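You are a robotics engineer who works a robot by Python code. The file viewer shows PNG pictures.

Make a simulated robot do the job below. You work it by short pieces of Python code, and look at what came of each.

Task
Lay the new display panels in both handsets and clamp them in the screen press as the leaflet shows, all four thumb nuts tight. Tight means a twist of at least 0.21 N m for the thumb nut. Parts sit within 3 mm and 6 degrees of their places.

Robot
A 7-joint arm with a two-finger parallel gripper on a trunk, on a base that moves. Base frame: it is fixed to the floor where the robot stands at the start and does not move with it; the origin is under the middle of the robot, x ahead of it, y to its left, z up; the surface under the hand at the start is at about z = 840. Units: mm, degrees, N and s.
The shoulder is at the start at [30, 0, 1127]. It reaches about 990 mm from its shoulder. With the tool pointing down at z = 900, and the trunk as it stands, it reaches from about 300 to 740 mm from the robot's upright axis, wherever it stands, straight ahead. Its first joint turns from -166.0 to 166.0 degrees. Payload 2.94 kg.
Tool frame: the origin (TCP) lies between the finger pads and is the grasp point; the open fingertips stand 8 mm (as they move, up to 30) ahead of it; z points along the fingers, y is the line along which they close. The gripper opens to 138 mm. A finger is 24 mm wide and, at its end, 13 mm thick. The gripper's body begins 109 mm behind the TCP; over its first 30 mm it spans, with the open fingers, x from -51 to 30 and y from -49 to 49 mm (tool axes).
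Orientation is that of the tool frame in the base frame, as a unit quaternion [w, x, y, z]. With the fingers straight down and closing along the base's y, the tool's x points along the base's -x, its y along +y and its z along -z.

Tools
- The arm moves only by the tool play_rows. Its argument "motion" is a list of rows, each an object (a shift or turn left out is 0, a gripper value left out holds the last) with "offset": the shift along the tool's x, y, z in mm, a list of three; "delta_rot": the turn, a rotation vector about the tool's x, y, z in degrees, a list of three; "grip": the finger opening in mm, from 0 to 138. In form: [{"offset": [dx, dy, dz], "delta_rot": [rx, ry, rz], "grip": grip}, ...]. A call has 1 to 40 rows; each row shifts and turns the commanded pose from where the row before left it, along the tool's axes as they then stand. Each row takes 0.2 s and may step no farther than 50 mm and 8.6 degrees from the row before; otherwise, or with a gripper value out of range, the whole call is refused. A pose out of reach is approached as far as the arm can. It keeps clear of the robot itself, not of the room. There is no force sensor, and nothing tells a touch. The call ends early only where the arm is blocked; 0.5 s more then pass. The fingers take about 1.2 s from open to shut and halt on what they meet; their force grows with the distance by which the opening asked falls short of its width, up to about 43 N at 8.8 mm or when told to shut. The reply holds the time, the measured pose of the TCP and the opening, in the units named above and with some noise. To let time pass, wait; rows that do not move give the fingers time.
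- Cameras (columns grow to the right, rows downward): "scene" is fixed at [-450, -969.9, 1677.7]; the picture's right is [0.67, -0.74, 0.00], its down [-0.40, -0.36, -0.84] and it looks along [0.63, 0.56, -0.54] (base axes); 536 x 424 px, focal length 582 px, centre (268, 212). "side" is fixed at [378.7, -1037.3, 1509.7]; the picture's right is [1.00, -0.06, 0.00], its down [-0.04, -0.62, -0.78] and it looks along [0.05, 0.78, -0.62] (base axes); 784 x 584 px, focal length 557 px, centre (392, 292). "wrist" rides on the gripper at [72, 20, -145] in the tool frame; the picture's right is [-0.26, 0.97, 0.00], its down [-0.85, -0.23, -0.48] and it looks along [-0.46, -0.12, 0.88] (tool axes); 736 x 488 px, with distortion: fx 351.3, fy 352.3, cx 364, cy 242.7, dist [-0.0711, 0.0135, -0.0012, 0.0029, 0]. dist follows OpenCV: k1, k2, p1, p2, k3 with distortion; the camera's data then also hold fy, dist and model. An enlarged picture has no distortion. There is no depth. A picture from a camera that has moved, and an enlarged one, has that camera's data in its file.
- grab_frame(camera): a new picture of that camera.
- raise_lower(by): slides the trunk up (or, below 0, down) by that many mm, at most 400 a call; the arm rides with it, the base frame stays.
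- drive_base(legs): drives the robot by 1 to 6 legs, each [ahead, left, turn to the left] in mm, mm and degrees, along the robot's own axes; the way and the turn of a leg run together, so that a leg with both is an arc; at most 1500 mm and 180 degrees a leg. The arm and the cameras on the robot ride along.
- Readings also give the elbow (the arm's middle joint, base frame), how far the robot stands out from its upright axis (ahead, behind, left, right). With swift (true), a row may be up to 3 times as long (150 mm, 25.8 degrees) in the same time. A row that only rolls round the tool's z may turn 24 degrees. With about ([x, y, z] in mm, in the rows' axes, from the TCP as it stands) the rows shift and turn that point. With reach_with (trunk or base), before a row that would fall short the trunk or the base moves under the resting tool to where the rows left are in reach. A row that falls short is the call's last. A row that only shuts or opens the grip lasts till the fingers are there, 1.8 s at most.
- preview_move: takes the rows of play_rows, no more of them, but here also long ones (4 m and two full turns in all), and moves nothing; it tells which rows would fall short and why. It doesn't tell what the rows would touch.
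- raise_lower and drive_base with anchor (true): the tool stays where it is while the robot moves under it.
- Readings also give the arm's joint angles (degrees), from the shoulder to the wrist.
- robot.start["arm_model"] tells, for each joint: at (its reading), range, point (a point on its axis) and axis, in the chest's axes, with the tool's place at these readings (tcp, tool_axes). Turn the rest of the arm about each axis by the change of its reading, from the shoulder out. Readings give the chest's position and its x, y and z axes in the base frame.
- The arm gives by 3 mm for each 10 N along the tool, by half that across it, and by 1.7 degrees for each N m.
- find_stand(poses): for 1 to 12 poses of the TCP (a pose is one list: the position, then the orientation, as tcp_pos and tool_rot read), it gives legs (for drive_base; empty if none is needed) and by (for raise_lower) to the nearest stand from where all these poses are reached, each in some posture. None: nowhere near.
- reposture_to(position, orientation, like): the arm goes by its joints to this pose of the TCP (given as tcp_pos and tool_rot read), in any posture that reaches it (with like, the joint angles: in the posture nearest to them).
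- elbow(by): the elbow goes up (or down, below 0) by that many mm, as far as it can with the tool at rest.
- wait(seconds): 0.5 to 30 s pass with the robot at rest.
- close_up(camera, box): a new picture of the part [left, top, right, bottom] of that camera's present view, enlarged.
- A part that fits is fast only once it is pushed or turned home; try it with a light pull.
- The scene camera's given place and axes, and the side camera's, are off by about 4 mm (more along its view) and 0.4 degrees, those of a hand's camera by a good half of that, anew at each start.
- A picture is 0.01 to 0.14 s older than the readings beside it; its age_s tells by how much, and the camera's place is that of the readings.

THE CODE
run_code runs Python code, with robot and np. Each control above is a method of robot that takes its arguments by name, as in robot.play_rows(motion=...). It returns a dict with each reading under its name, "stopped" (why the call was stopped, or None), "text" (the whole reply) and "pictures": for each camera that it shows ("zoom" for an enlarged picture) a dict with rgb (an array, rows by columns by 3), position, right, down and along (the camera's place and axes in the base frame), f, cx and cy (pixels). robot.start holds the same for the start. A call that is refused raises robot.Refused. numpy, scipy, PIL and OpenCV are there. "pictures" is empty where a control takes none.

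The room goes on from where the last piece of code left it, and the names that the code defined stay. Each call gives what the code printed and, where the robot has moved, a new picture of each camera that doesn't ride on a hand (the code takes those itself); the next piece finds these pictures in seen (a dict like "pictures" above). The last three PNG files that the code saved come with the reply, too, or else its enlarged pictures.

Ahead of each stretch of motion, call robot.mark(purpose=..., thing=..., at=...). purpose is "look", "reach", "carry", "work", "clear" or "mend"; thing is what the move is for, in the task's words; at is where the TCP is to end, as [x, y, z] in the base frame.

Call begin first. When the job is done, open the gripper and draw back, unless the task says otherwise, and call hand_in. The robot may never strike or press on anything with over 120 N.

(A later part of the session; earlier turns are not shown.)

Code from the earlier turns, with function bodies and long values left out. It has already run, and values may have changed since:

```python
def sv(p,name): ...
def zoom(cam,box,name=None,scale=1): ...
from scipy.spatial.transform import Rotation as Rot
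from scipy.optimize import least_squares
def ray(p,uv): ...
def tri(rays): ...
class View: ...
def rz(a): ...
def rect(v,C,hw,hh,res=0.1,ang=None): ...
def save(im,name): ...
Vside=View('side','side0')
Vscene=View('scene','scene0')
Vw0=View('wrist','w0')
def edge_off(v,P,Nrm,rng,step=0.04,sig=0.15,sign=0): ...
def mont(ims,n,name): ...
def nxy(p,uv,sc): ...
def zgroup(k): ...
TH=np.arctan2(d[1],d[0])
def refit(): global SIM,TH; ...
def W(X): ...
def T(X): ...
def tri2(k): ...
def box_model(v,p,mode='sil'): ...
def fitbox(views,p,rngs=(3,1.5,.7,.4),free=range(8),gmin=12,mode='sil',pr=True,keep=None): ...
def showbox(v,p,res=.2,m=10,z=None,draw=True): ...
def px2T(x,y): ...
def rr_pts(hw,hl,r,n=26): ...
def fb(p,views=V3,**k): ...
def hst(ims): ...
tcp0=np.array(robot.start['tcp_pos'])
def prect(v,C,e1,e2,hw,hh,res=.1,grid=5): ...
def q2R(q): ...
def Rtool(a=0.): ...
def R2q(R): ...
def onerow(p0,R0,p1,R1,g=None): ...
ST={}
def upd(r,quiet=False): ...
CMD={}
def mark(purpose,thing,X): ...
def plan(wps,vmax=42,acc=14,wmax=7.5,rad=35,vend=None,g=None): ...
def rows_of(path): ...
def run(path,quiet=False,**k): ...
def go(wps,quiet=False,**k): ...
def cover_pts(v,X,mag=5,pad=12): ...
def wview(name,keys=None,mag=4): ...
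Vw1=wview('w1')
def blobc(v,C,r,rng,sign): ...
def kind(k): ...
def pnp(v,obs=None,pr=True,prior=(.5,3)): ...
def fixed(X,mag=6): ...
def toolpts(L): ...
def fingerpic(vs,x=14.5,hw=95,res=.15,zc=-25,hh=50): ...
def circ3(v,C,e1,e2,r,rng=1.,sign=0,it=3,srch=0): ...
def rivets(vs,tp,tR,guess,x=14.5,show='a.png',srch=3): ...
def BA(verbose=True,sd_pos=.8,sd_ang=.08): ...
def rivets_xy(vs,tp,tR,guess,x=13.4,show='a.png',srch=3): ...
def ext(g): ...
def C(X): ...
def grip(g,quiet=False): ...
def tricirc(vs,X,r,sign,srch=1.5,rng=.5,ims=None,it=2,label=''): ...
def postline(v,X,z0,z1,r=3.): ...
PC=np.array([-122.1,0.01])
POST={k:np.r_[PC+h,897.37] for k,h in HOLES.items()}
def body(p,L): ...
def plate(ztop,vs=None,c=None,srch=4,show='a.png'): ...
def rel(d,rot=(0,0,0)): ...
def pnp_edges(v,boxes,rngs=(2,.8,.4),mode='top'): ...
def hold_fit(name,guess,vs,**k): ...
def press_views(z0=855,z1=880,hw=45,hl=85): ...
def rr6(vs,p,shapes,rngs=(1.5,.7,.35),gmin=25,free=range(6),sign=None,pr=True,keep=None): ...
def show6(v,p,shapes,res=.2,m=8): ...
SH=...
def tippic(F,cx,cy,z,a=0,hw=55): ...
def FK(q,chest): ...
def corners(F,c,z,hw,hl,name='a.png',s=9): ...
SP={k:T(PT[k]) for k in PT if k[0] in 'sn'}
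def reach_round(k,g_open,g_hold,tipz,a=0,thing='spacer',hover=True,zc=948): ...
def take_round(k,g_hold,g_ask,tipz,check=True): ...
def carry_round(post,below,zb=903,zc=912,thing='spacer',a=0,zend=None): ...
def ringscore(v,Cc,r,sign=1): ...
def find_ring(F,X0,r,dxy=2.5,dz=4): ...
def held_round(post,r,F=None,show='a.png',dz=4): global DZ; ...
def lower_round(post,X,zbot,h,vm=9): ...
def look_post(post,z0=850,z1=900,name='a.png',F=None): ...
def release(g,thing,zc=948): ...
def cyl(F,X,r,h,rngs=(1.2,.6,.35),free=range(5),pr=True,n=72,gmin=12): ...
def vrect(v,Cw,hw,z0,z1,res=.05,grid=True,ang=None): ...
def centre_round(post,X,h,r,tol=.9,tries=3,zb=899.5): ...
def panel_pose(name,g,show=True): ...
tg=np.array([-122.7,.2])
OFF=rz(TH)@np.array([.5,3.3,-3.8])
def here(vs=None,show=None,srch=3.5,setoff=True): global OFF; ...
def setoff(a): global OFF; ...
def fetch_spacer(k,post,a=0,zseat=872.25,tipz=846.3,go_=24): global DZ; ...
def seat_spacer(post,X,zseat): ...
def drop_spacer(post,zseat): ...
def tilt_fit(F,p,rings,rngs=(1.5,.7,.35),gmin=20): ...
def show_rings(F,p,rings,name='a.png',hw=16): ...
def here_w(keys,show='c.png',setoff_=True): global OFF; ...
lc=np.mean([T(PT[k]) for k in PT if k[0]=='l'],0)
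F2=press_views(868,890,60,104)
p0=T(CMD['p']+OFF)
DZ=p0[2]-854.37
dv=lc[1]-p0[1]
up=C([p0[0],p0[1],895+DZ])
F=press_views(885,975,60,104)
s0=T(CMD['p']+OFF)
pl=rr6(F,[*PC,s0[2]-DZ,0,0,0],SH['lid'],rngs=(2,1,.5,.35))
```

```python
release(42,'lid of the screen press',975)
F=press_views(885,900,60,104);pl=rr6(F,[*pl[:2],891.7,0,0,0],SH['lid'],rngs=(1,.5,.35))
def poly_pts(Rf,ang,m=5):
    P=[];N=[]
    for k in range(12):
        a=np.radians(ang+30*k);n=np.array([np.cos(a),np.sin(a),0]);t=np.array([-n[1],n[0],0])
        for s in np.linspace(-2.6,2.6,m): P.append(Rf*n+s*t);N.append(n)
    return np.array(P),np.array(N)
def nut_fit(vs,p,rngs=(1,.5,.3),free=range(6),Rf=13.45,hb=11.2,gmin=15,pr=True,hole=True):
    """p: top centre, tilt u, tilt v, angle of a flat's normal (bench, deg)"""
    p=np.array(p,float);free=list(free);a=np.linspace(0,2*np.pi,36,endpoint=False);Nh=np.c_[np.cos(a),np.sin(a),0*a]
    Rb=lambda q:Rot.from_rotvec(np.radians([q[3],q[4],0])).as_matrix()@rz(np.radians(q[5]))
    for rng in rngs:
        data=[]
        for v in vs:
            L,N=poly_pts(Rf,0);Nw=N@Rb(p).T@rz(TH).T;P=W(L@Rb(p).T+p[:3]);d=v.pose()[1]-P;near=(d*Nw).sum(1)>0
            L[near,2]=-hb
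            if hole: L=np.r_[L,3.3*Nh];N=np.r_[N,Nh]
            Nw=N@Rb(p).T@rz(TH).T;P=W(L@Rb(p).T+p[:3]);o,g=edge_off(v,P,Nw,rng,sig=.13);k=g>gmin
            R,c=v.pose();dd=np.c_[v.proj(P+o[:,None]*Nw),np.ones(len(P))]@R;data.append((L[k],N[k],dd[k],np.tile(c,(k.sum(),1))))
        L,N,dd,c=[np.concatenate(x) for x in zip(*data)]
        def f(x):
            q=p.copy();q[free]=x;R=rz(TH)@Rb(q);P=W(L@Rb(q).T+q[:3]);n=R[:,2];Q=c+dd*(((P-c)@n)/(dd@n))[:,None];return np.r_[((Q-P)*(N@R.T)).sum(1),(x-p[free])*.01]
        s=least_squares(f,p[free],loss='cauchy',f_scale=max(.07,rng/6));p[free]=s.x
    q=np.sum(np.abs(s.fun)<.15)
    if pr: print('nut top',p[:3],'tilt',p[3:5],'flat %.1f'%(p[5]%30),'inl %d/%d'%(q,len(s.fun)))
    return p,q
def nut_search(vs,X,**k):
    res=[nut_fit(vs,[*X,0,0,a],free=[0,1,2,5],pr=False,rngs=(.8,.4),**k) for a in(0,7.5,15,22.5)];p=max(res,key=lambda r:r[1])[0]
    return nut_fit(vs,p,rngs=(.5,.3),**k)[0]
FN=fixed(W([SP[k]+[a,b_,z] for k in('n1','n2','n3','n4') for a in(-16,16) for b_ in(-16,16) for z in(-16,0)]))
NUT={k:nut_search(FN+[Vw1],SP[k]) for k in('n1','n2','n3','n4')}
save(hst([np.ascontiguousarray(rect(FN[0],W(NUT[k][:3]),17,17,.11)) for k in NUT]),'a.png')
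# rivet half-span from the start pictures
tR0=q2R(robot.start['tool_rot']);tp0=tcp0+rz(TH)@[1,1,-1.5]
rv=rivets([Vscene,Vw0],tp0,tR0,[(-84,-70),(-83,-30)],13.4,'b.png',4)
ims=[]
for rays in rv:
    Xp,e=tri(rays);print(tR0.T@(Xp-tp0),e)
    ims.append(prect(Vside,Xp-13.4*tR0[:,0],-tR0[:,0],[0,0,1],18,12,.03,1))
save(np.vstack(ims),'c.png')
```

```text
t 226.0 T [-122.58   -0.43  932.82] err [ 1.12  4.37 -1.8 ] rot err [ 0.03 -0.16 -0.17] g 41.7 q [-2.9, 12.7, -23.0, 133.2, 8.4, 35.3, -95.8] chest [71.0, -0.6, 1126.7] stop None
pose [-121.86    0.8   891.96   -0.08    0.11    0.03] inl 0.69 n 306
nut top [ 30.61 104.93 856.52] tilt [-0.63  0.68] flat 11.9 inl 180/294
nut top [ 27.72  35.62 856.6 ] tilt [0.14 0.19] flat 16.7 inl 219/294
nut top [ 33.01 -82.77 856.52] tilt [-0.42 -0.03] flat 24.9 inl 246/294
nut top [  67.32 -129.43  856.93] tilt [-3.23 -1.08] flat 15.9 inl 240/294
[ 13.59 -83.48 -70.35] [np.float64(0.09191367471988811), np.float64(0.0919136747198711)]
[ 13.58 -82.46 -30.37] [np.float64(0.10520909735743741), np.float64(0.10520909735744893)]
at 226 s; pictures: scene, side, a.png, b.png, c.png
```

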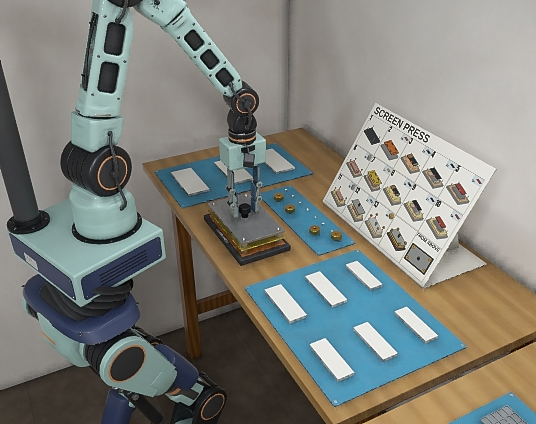

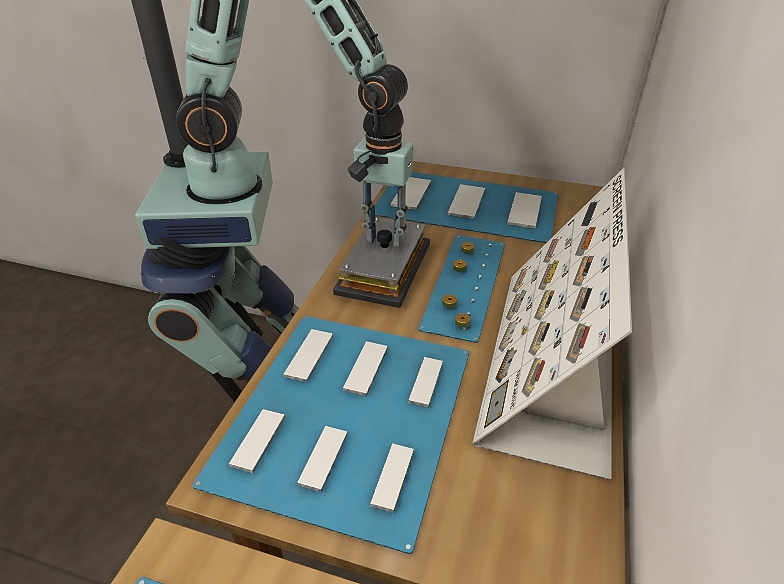

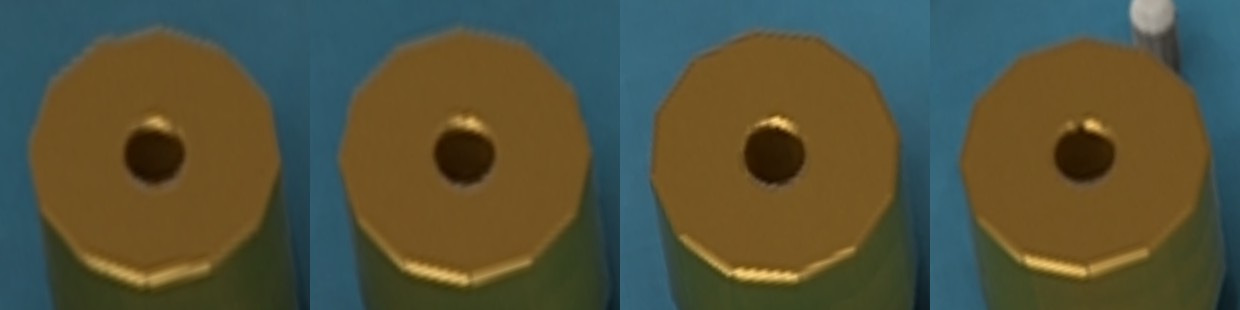

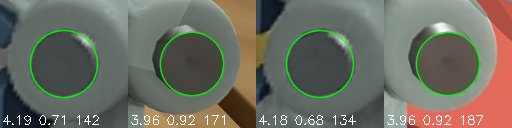

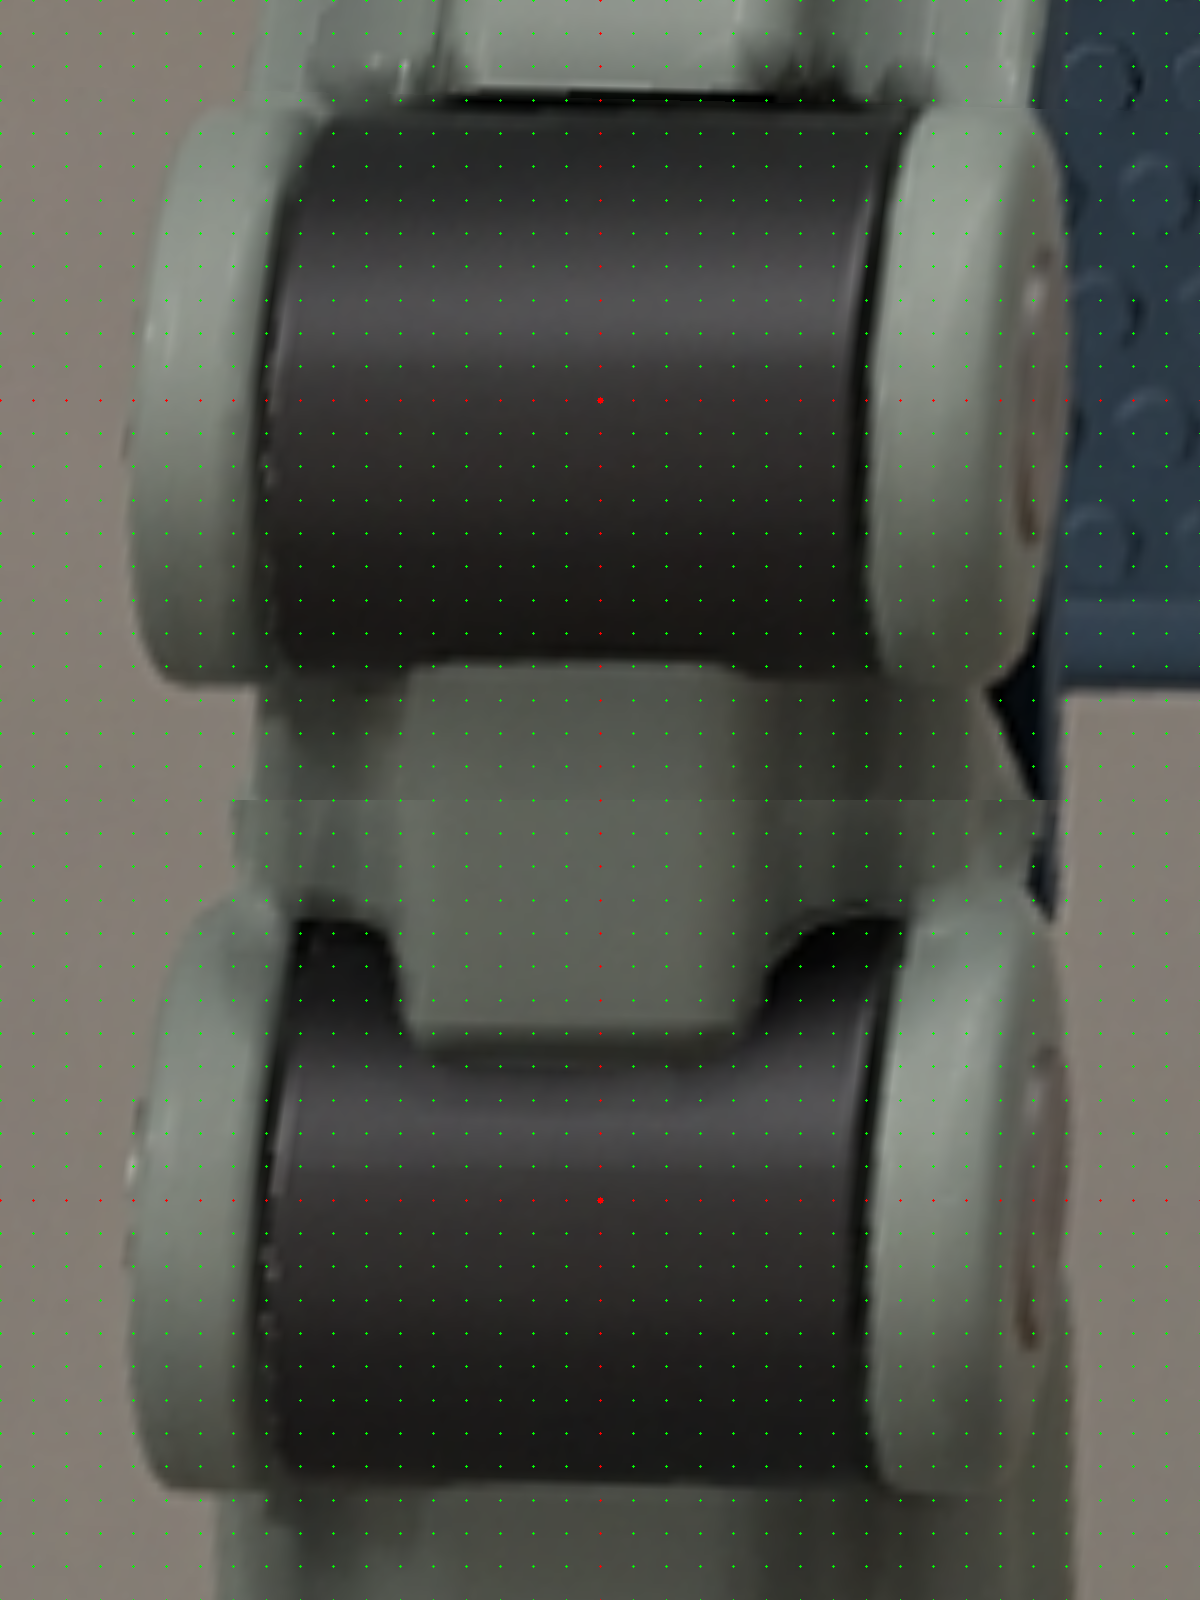

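```python
NH=15.95
def nut_now(post,guess=None,show='a.png',dz=2.5,F=None,held=True):
    global DZ
    P=POST[post];s0=T(CMD['p']+OFF)
    if F is None: F=fixed(W([[P[0]+a,P[1]+b,z] for a in(-42,42) for b in(-20,20) for z in(888,s0[2]+45)]))
    here(F);s0=T(CMD['p']+OFF)
    X,sc=find_ring(F,s0-[0,0,DZ],3.3,dxy=2.3,dz=dz) if guess is None else (guess,0)
    a=np.degrees(np.arctan2(*(rz(TH).T@ST['R'][:,1])[1::-1]))%30
    p,q=nut_fit(F,[*X,0,0,a],rngs=(.7,.4,.3))
    bot=p[:3]-NH*Rot.from_rotvec(np.radians([p[3],p[4],0])).as_matrix()[:,2]
    print('   tool flat %.1f'%a,'nut-TCP',p[:3]-s0,'bottom',bot,'to go',P[:2]-bot[:2])
    if held: DZ=s0[2]-p[2]
    if show: save(hst([vrect(v,W(P),24,884,max(925,p[2]+14),.075) for v in F]),show)
    return p,bot
def fetch_nut(k,post,zc=965,aend=None):
    global DZ
    n=NUT[k];a=(n[5]+15)%30-15;tl=n[3:5] if np.abs(n[3:5]).max()>1.5 else np.zeros(2)
    Rl=Rot.from_rotvec(np.radians([*tl,0])).as_matrix();Rg=rz(TH)@Rl@rz(TH).T@Rtool(a);G=n[:3]+Rl[:,2]*(ext(27)-12.8)
    mark('reach','thumb nut',W(G));p0=T(CMD['p']+OFF);up=C([p0[0],p0[1],zc]);setoff([1.2,4.0,-2.9])
    go([(up,),(C([G[0],G[1],zc-5]),Rg,38),(C(G+Rl[:,2]*20),)],vmax=38,acc=11,rad=28)
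    here(show='c.png');setoff((rz(TH).T@OFF+[1.2,4.0,-2.9])/2)
    go([(C(G),)],vmax=8,acc=4);here();s0=T(CMD['p']+OFF);e=Rg[:,0]@rz(TH)@(G-s0);print('x error',e,'z error',s0[2]-G[2])
    if abs(e)>.8:
        go([(CMD['p']+Rg[:,0]*e*.8,)],vmax=2,acc=2);here()
    grip(20);assert abs(ST['g']-27)<2
    here();s0=T(CMD['p']+OFF);DZ=s0[2]-n[2];o=Rg.T@rz(TH)@(n[:3]-s0);print('nut in tool',o)
    aend=a if aend is None else aend;Re=Rtool(aend);sh=(rz(TH).T@Re[:,0]*o[0])[:2]
    P=POST[post];below=DZ+NH;mark('carry','thumb nut',W([P[0],P[1],896+below]));up=C([s0[0],s0[1],905+below]);setoff([1.3,4.6,-3.0])
    xy=P[:2]-sh
    wp=[(up,)]
    if post[1]=='l': wp.append((C([-76,xy[1]+np.sign(xy[1])*5,926+below]),Re))
    go(wp+[(C([*xy,922+below]),Re),(C([*xy,903+below]),)],vmax=32,acc=9,rad=26)
    assert ST['g']>25
    return nut_now(post)
pn,bot=fetch_nut('n1','fl',zc=975)
```

```text
t 228.8 T [ 29.73 104.48 893.75] err [ 0.32  3.55 -2.74] rot err [-0.2   0.11 -0.38] g 37.5 q [-4.6, 36.7, -15.4, 101.2, 13.1, 44.2, -98.3] chest [71.0, -0.6, 1126.4] stop None
seen TCP [ 29.73 105.09 892.28] tip z 862.29 seen-cmd [ 0.33  4.16 -4.22] half gap 33.65 n 8 res 0.09
t 230.1 T [ 28.8  103.81 876.73] err [-1.04  2.96 -0.43] rot err [-0.2   0.11 -0.38] g 37.5 q [-4.9, 38.8, -15.9, 101.3, 14.7, 42.2, -99.7] chest [71.0, -0.7, 1126.6] stop None
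seen TCP [ 30.35 104.44 874.05] tip z 844.06 seen-cmd [ 0.5   3.59 -3.11] half gap 33.67 n 8 res 0.10
x error -0.4258941102522431 z error 0.45171157418724306
t 230.9 T [ 29.4  103.93 875.22] err [-0.44  3.08 -1.93] rot err [-0.2   0.11 -0.38] g 27.0 q [-5.0, 38.9, -15.9, 101.2, 14.7, 42.2, -99.6] chest [71.0, -0.6, 1126.6] stop None
seen TCP [ 30.85 105.32 874.47] tip z 844.60 seen-cmd [ 1.01  4.47 -2.68] half gap 28.01 n 8 res 0.15
nut in tool [ 0.33  0.32 17.95]
t 233.9 T [-169.5    89.05  940.03] err [0.05 3.2  0.12] rot err [-0.16 -0.05 -0.38] g 27.0 q [-15.0, 7.5, -16.8, 138.1, 3.7, 34.9, -85.8] chest [71.2, -0.6, 1126.6] stop None
seen TCP [-168.99   90.21  937.05] tip z 907.17 seen-cmd [ 0.56  4.36 -2.85] half gap 28.01 n 8 res 0.10
nut top [-169.15   89.76  919.23] tilt [-1.  -0.9] flat 9.9 inl 112/177
   tool flat 11.5 nut-TCP [ -0.16  -0.45 -17.82] bottom [-168.9    89.48  903.29] to go [0.72 0.65]
at 234 s; pictures: scene, side, c.png, a.png
```

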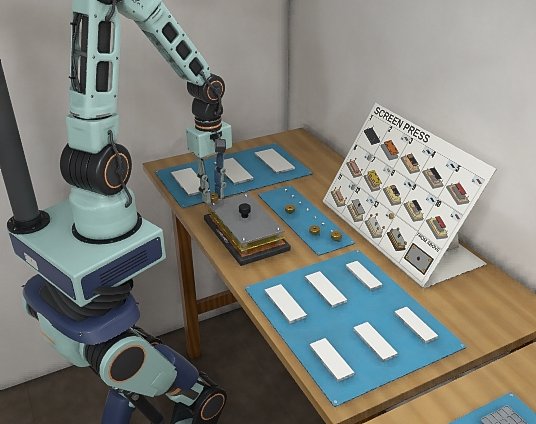

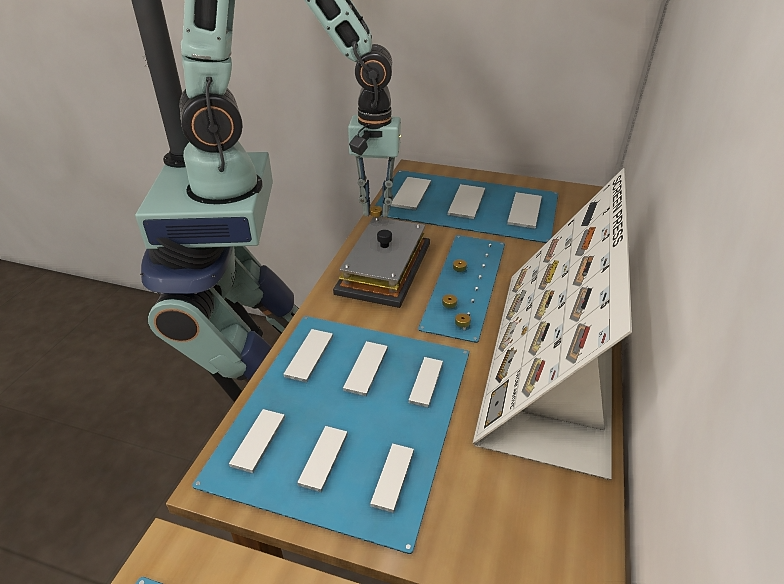

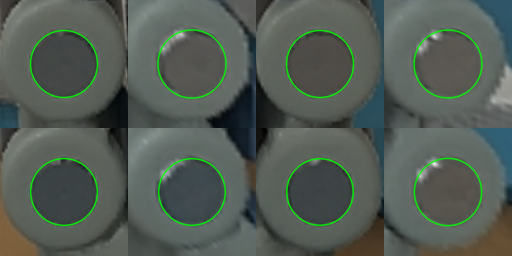

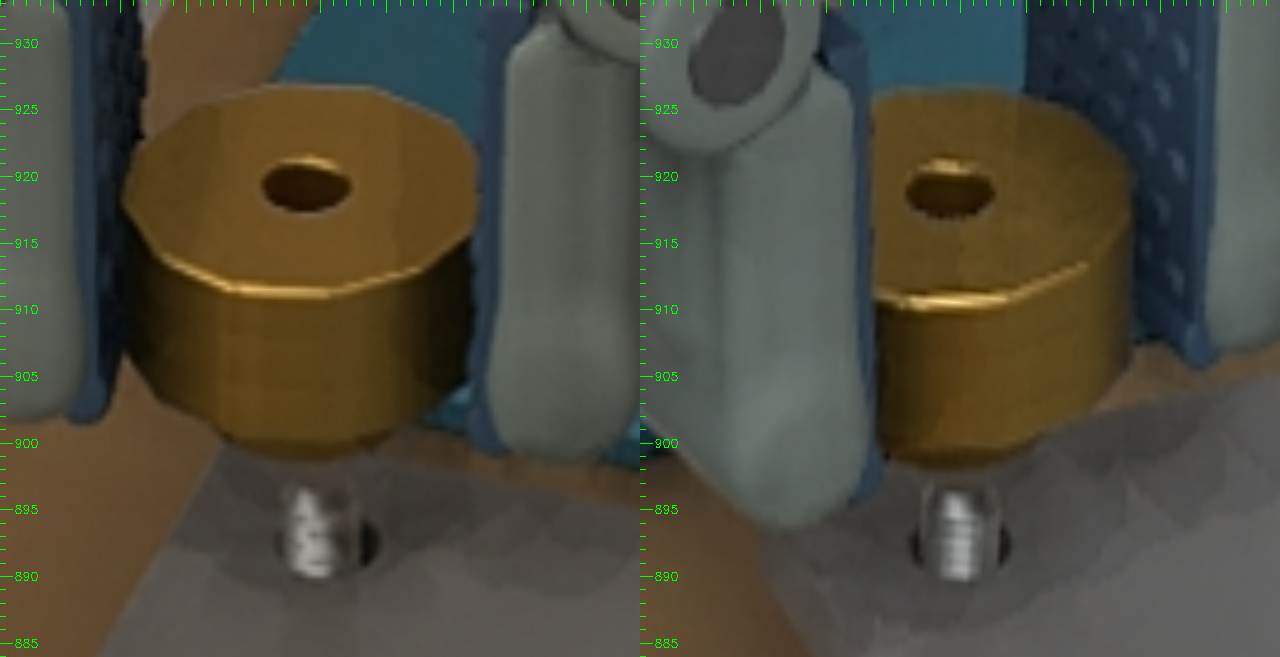

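```python
def onto_post(post,pn,bot,push=894.2):
    P=POST[post]
    for i in range(4):
        c=(pn[:2]+bot[:2])/2;e=P[:2]-c
        if i and np.linalg.norm(e)<.7: break
        go([rel([*(e*.8),min(0,898.6-bot[2])])],vmax=3,acc=2)
        pn,bot=nut_now(post,dz=1,show=None)
    c=(pn[:2]+bot[:2])/2;e=P[:2]-c;z0=T(CMD['p']+OFF)[2];o0=OFF.copy()
    go([rel([*(e*.5),push-bot[2]])],vmax=2,acc=1.5)
    pn,bot=nut_now(post,dz=2);print('push lag',(OFF-o0)[2])
    return pn,bot,o0
pn,bot,OFF0=onto_post('fl',pn,bot)
print(ST['r']['text'])
```

```text
t 235.1 T [-168.58   89.72  934.12] err [ 0.3   3.46 -1.09] rot err [-0.1   0.06 -0.22] g 27.0 q [-14.8, 8.6, -16.7, 138.0, 4.3, 33.9, -86.4] chest [71.0, -0.6, 1126.6] stop None
seen TCP [-167.44   90.84  931.95] tip z 902.08 seen-cmd [ 1.43  4.58 -3.25] half gap 28.03 n 8 res 0.12
nut top [-167.45   90.33  914.24] tilt [ 0.7  -0.76] flat 12.1 inl 104/179
   tool flat 11.7 nut-TCP [ -0.01  -0.5  -17.71] bottom [-167.23   90.53  898.29] to go [-0.95 -0.4 ]
t 235.9 T [-168.72   90.09  933.52] err [ 0.83  4.08 -1.69] rot err [-0.1   0.06 -0.22] g 27.0 q [-14.9, 8.5, -16.6, 138.2, 4.2, 33.7, -86.1] chest [71.1, -0.7, 1126.6] stop None
seen TCP [-168.23   91.09  931.56] tip z 901.68 seen-cmd [ 1.31  5.08 -3.65] half gap 28.04 n 8 res 0.13
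nut top [-168.19   90.73  913.69] tilt [ 0.27 -0.58] flat 11.2 inl 110/177
   tool flat 11.7 nut-TCP [  0.04  -0.37 -17.87] bottom [-168.03   90.8   897.74] to go [-0.15 -0.67]
t 237.2 T [-168.85   90.15  931.11] err [ 0.73  4.45 -0.55] rot err [-0.1   0.06 -0.22] g 27.0 q [-14.8, 8.8, -16.6, 138.3, 4.4, 33.4, -86.4] chest [71.0, -0.8, 1126.6] stop None
seen TCP [-168.24   90.65  929.96] tip z 900.08 seen-cmd [ 1.34  4.95 -1.71] half gap 28.06 n 8 res 0.11
nut top [-168.15   90.29  911.92] tilt [ 0.26 -0.23] flat 11.7 inl 124/179
   tool flat 11.7 nut-TCP [  0.09  -0.36 -18.03] bottom [-168.08   90.36  895.97] to go [-0.1  -0.23]
push lag 1.9415110681346732
t: 237.2
tcp_pos: [408.5, -5.4, 932.3]
tool_rot: [-0.001, -0.65, 0.76, 0.0]
grip_width: 27.0
joint angles: [-14.8, 8.8, -16.6, 138.3, 4.4, 33.4, -86.4]
elbow: [188.2, 11.4, 1480.4]
joints allow a turn about the tool's z of: [320.0, -90.0]
trunk travel left (down, up): [-347.0, 106.0]
robot x, y, heading: [72.7, 1.8, -0.1]
stands out: [389.0, 283.0, 283.0, 283.0]
chest position: [71.0, -0.8, 1126.6]
chest axes: [[1.0, -0.0001, 0.0], [0.0001, 1.0, 0.0002], [0.0, -0.0002, 1.0]]
at 237 s; pictures: scene, side, a.png
```

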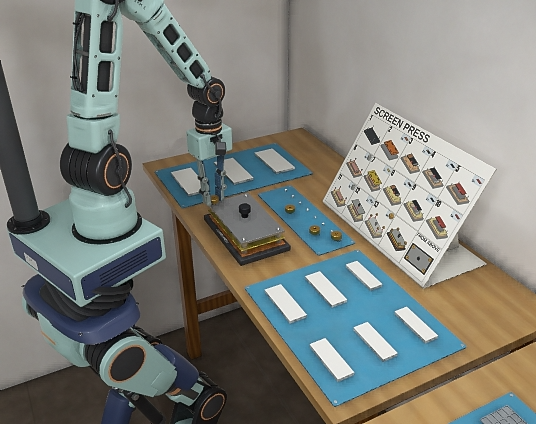

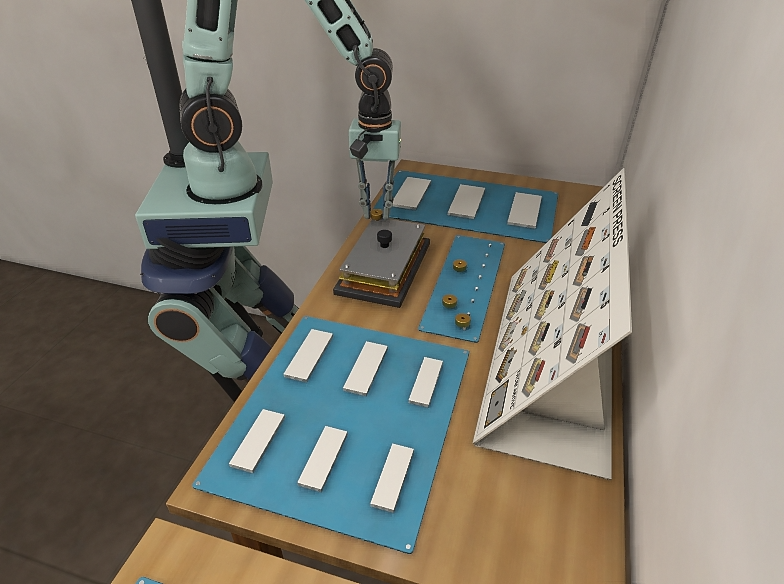

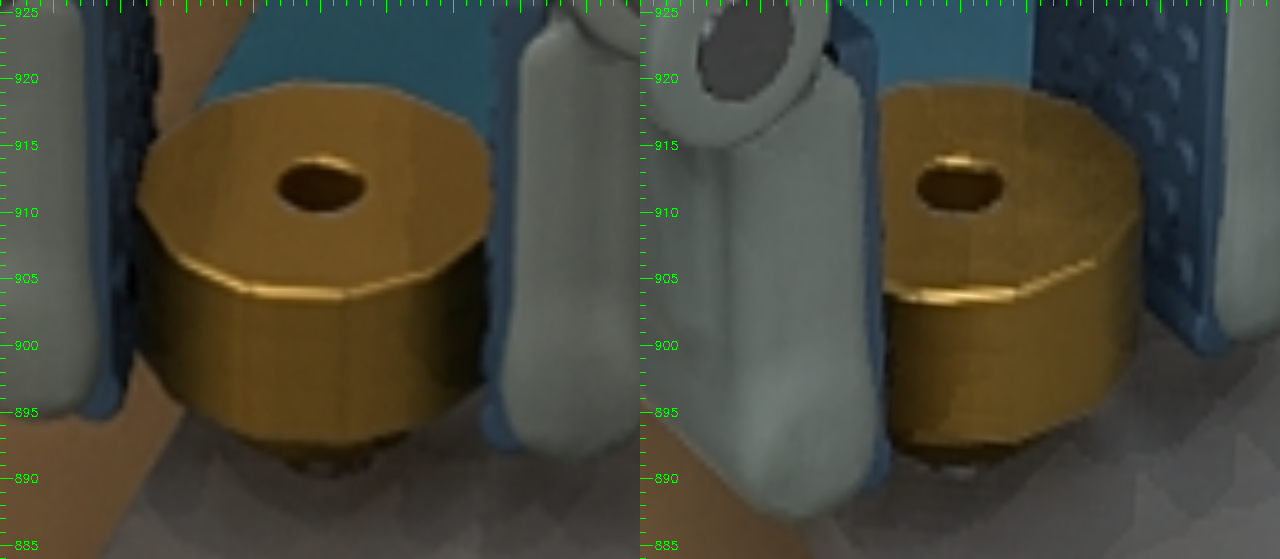

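```python
def roll_steps(total,wmax=22,acc=8):
    A=abs(total);vp=min(wmax,np.sqrt(acc*A));ta=vp/acc;Tt=A/vp+ta;N=max(1,int(np.ceil(Tt)))
    sof=lambda t:.5*acc*t*t if t<ta else (A-.5*acc*(Tt-t)**2 if t>Tt-ta else vp*(t-ta/2))
    return np.sign(total)*np.diff([sof(Tt*k/N) for k in range(N+1)])
def play(rows,quiet=False):
    r=robot.play_rows(motion=rows)
    for w in rows:
        CMD['p']=CMD['p']+CMD['R']@np.array(w.get('offset',[0,0,0]),float);CMD['R']=CMD['R']@Rot.from_rotvec(np.radians(w.get('delta_rot',[0,0,0]))).as_matrix()
        if w.get('grip') is not None: CMD['g']=w['grip']
    upd(r,quiet)
    if r['stopped']: print('STOPPED',r['text']);raise RuntimeError('stopped')
    return r
def roll_rows(total,**k): return [{'delta_rot':[0,0,float(d)]} for d in roll_steps(total,**k)]
def wrist_nut(post,name='b.png'):
    v=View('wrist');v.add([270,170,470,303]);
    if name: sv(v.tiles[0],name)
    return v
def nut_seen(post,ztop,show='a.png'):
    """nut on its post: height and angle from the outline"""
    P=POST[post];F=fixed(W([[P[0]+a,P[1]+b,z] for a in(-42,42) for b in(-30,30) for z in(888,972)]));here(F,setoff=False)
    res=[nut_fit(F,[P[0],P[1],ztop+dz,0,0,a],free=[2,5],pr=False,rngs=(.6,.35)) for a in(0,6,12,18,24) for dz in(-.6,0,.6)];p=max(res,key=lambda r:r[1])[0]
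    p,q=nut_fit(F,p,free=[2,5],rngs=(.4,.3))
    a=np.degrees(np.arctan2(*(rz(TH).T@ST['R'][:,1])[1::-1]))%30;print('   gap to lid %.2f  tool flat %.1f'%(p[2]-NH-891.85,a))
    if show: save(hst([vrect(v,W(P),24,882,925,.075) for v in F]),show)
    return p,F
mark('work','thumb nut',W([*POST['fl'][:2],929]))
play(roll_rows(240,wmax=15,acc=5))
pn,F=nut_seen('fl',911.4);wrist_nut('fl')
```

```text
t 241.4 T [-169.59   88.69  930.21] err [-0.    3.   -1.45] rot err [-0.04 -0.16 -0.1 ] g 27.0 q [-58.4, 18.2, -64.8, 138.4, 27.9, 37.0, 130.6] chest [70.8, -0.4, 1127.5] stop None
rivets not seen 4
nut top [-168.18   90.13  911.34] tilt [0. 0.] flat 12.4 inl 52/116
   gap to lid 3.54  tool flat 11.8
at 241 s; pictures: scene, side, a.png, b.png
```

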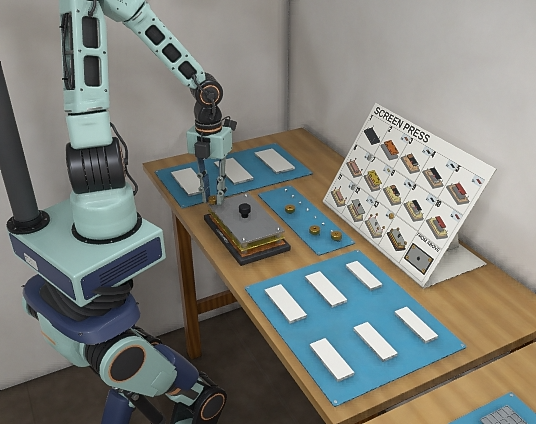

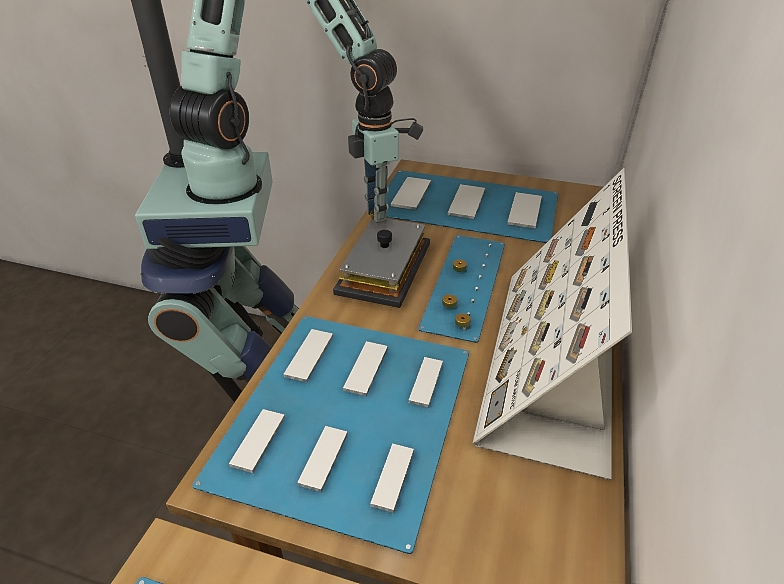

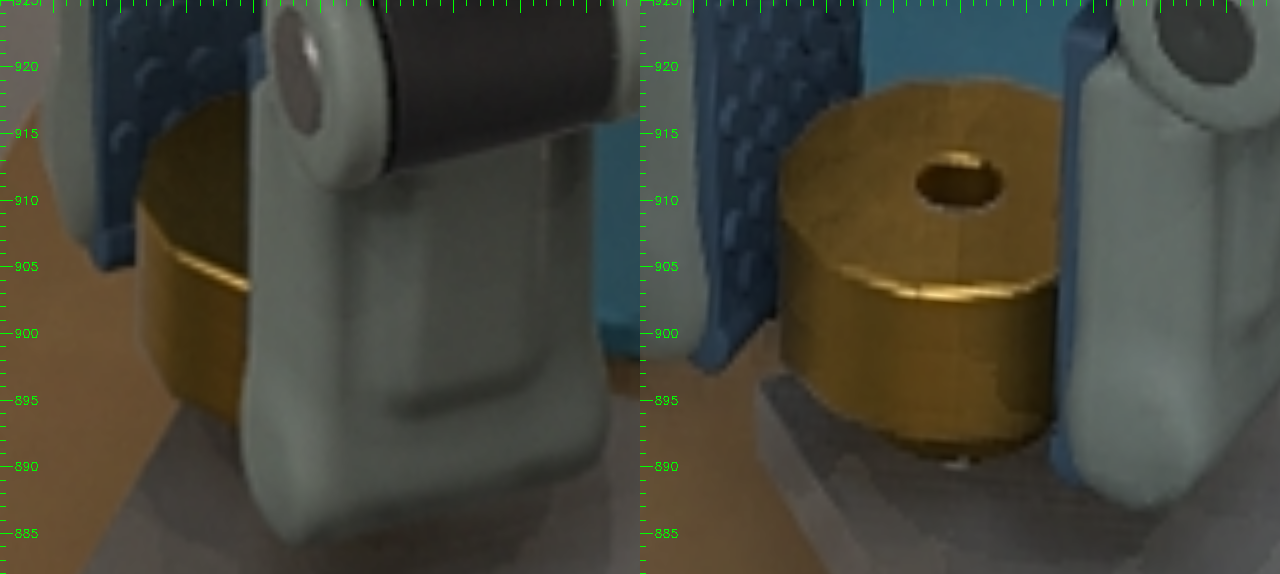

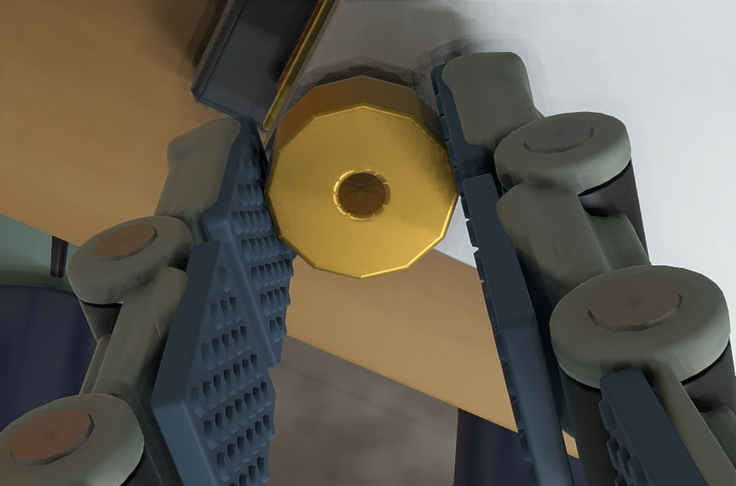

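```python
import inspect
def yaw_of(R): 
    x=rz(TH).T@R[:,0]; return (np.degrees(np.arctan2(x[1],x[0]))+90+180)%360-180
def fkr():
    r=ST['r'];o=FK(np.array(r['joint angles']),np.array(r['chest position'])) if 'chest' in inspect.signature(FK).parameters else FK(r['joint angles'])
    return o
print(fkr())
mark('work','thumb nut',CMD['p']+OFF)
play([{'offset':[0,0,-1.8]},{'offset':[0,0,-1.8]}])
print(fkr())
pn,bot=nut_now('fl',dz=3)
print('lag',(OFF-OFF0))
```

```text
(array([407.62,  -6.31, 931.61]), array([[ 0.93,  0.36, -0.  ],
       [ 0.36, -0.93, -0.  ],
       [-0.  ,  0.  , -1.  ]]))
t 241.9 T [-169.59   88.69  930.21] err [-0.    3.   -5.05] rot err [-0.04 -0.16 -0.1 ] g 27.0 q [-58.8, 17.9, -65.2, 138.5, 27.6, 36.9, 130.8] chest [71.3, 0.2, 1127.5] stop None
(array([408.09,  -5.96, 932.62]), array([[ 0.93,  0.36,  0.  ],
       [ 0.36, -0.93, -0.  ],
       [ 0.  ,  0.  , -1.  ]]))
rivets not seen 0
nut top [-168.54   89.15  911.91] tilt [-1.01  1.15] flat 13.7 inl 72/120
   tool flat 11.8 nut-TCP [ -0.3   -1.5  -21.66] bottom [-168.86   88.87  895.96] to go [0.68 1.26]
lag [-0.02 -0.13  1.94]
at 242 s; pictures: scene, side, a.png
```

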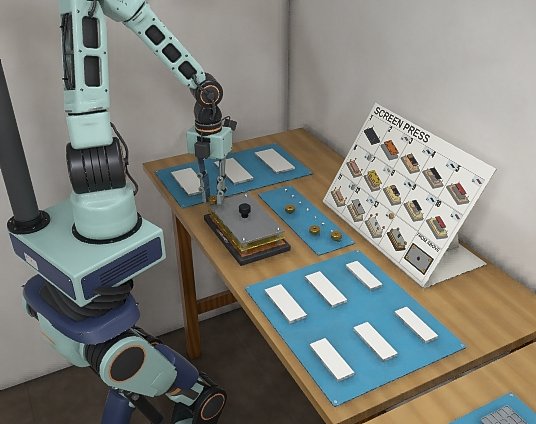

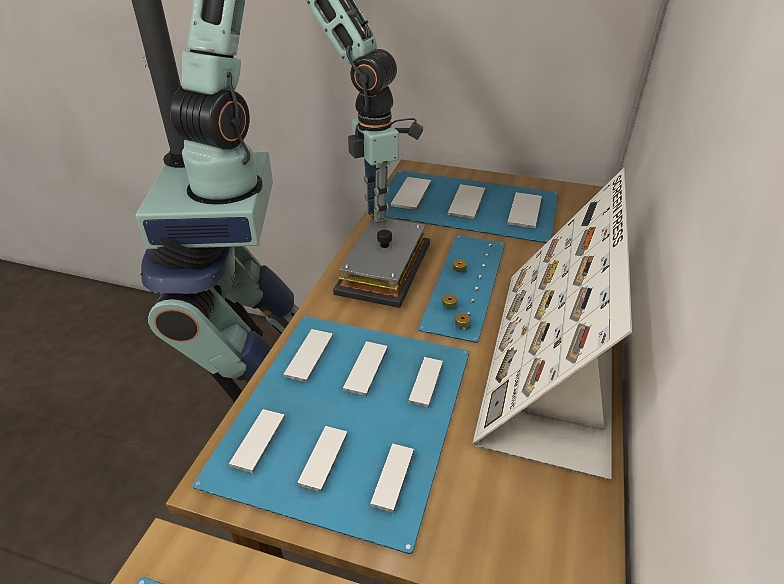

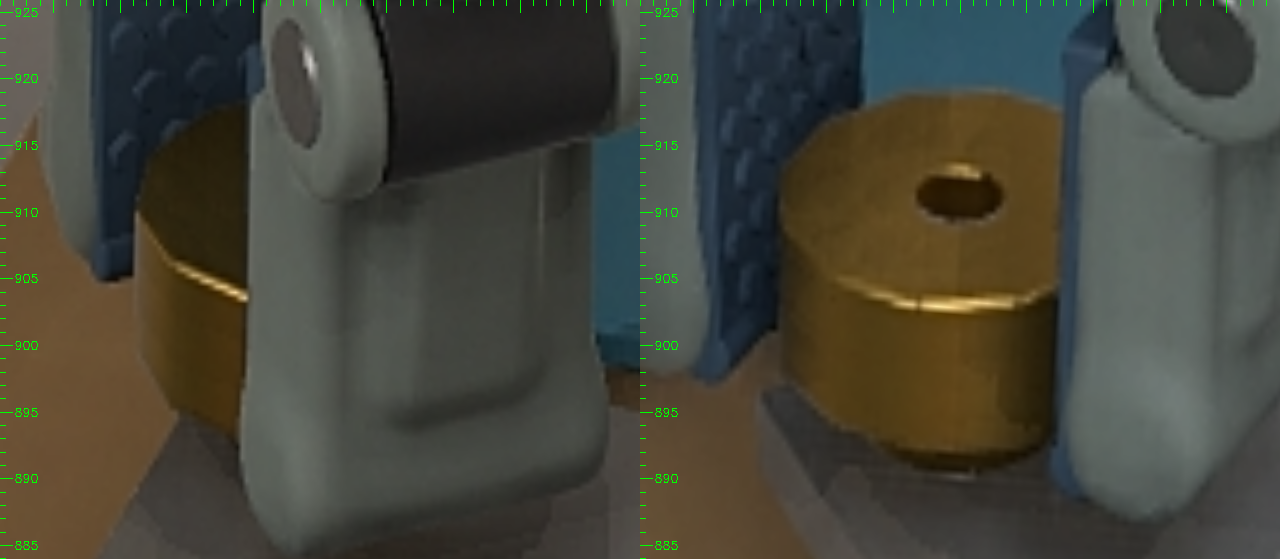

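```python
p,F=nut_seen('fl',911.4)
v=wrist_nut('fl')
```

```text
rivets not seen 0
nut top [-168.18   90.13  911.35] tilt [0. 0.] flat 11.1 inl 57/113
   gap to lid 3.55  tool flat 11.8
at 242 s; pictures: a.png, b.png
```

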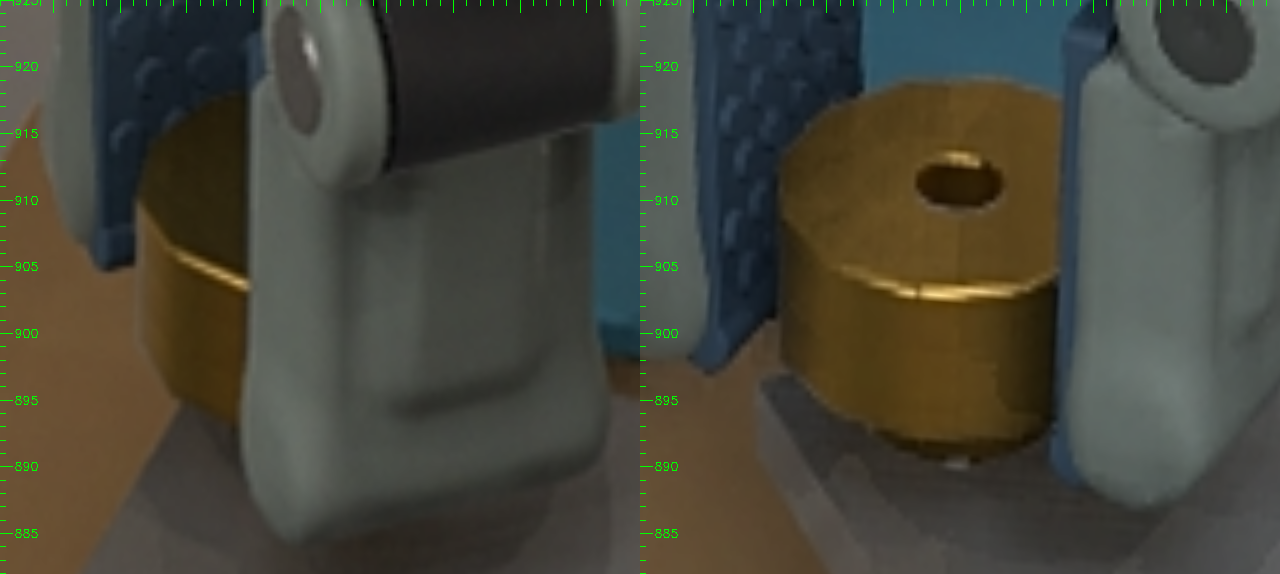

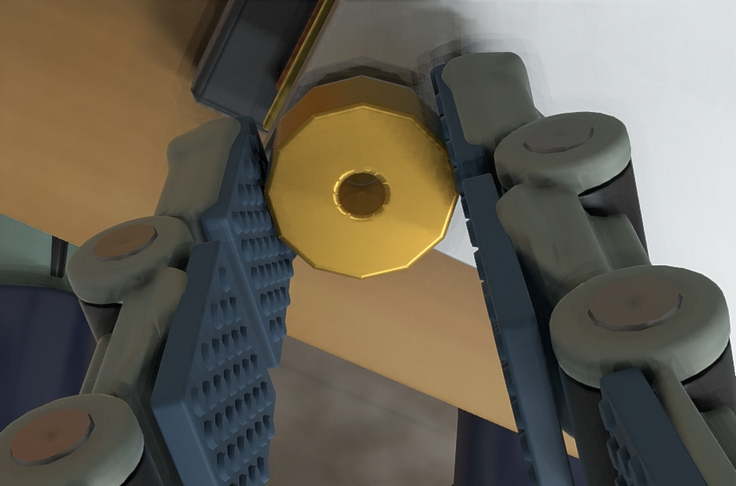

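```python
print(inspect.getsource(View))
print(W(POST['fl']))
def swing(total,d=(0,0,0),pre=None,post=None,**k):
    """roll about the tool's z; the shift d (bench) goes into the slow first and last rows"""
    st=roll_steps(total,**k);slow=[i for i,s in enumerate(st) if abs(s)<8.3];R=CMD['R'].copy();rows=[] if pre is None else [{'grip':float(pre)}]
    dw=rz(TH)@np.array(d,float)
    for i,s in enumerate(st):
        w={'delta_rot':[0,0,float(s)]}
        if i in slow and np.abs(dw).max()>1e-6: w['offset']=[float(x) for x in R.T@dw/len(slow)]
        rows.append(w);R=R@Rot.from_rotvec([0,0,np.radians(s)]).as_matrix()
    if post is not None: rows.append({'grip':float(post)})
    return play(rows)
V_held=v
print(roll_steps(-300))
```

```text
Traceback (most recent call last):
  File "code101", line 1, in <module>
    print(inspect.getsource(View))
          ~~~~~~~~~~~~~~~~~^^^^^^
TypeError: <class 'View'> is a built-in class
at 242 s; pictures: none, as the robot has not moved
```

```python
print(W(POST['fl']))
def swing(total,d=(0,0,0),pre=None,post=None,**k):
    """roll about the tool's z; the shift d (bench) goes into the slow first and last rows"""
    st=roll_steps(total,**k);slow=[i for i,s in enumerate(st) if abs(s)<8.3];R=CMD['R'].copy();rows=[] if pre is None else [{'grip':float(pre)}]
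    dw=rz(TH)@np.array(d,float)
    for i,s in enumerate(st):
        w={'delta_rot':[0,0,float(s)]}
        if i in slow and np.abs(dw).max()>1e-6: w['offset']=[float(x) for x in R.T@dw/len(slow)]
        rows.append(w);R=R@Rot.from_rotvec([0,0,np.radians(s)]).as_matrix()
    if post is not None: rows.append({'grip':float(post)})
    return play(rows)
V_held=v;FK_held=fkr()
print(roll_steps(-300))
OFF=OFF0.copy()
mark('reach','thumb nut',CMD['p']+OFF-[0,0,6.3])
swing(-300,(0,0,-6.3),pre=37)
print(fkr(),ST['r']["joints allow a turn about the tool's z of"],ST['r']['elbow'])
p,F=nut_seen('fl',911.4)
v=wrist_nut('fl')
```

```text
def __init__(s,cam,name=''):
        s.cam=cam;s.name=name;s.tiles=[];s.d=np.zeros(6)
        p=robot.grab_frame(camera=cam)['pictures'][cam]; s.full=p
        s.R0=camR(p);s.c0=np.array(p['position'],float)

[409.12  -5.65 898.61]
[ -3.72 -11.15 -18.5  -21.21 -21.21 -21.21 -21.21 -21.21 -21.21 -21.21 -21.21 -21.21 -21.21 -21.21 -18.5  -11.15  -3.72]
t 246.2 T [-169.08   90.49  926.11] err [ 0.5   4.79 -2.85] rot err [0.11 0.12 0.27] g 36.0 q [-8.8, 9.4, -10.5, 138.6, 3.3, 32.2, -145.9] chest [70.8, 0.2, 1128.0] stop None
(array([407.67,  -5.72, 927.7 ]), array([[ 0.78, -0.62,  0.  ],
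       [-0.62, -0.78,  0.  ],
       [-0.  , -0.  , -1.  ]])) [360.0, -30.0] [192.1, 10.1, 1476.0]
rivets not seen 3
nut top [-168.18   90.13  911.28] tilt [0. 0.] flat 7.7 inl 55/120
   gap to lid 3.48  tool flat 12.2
at 246 s; pictures: scene, side, a.png, b.png
```

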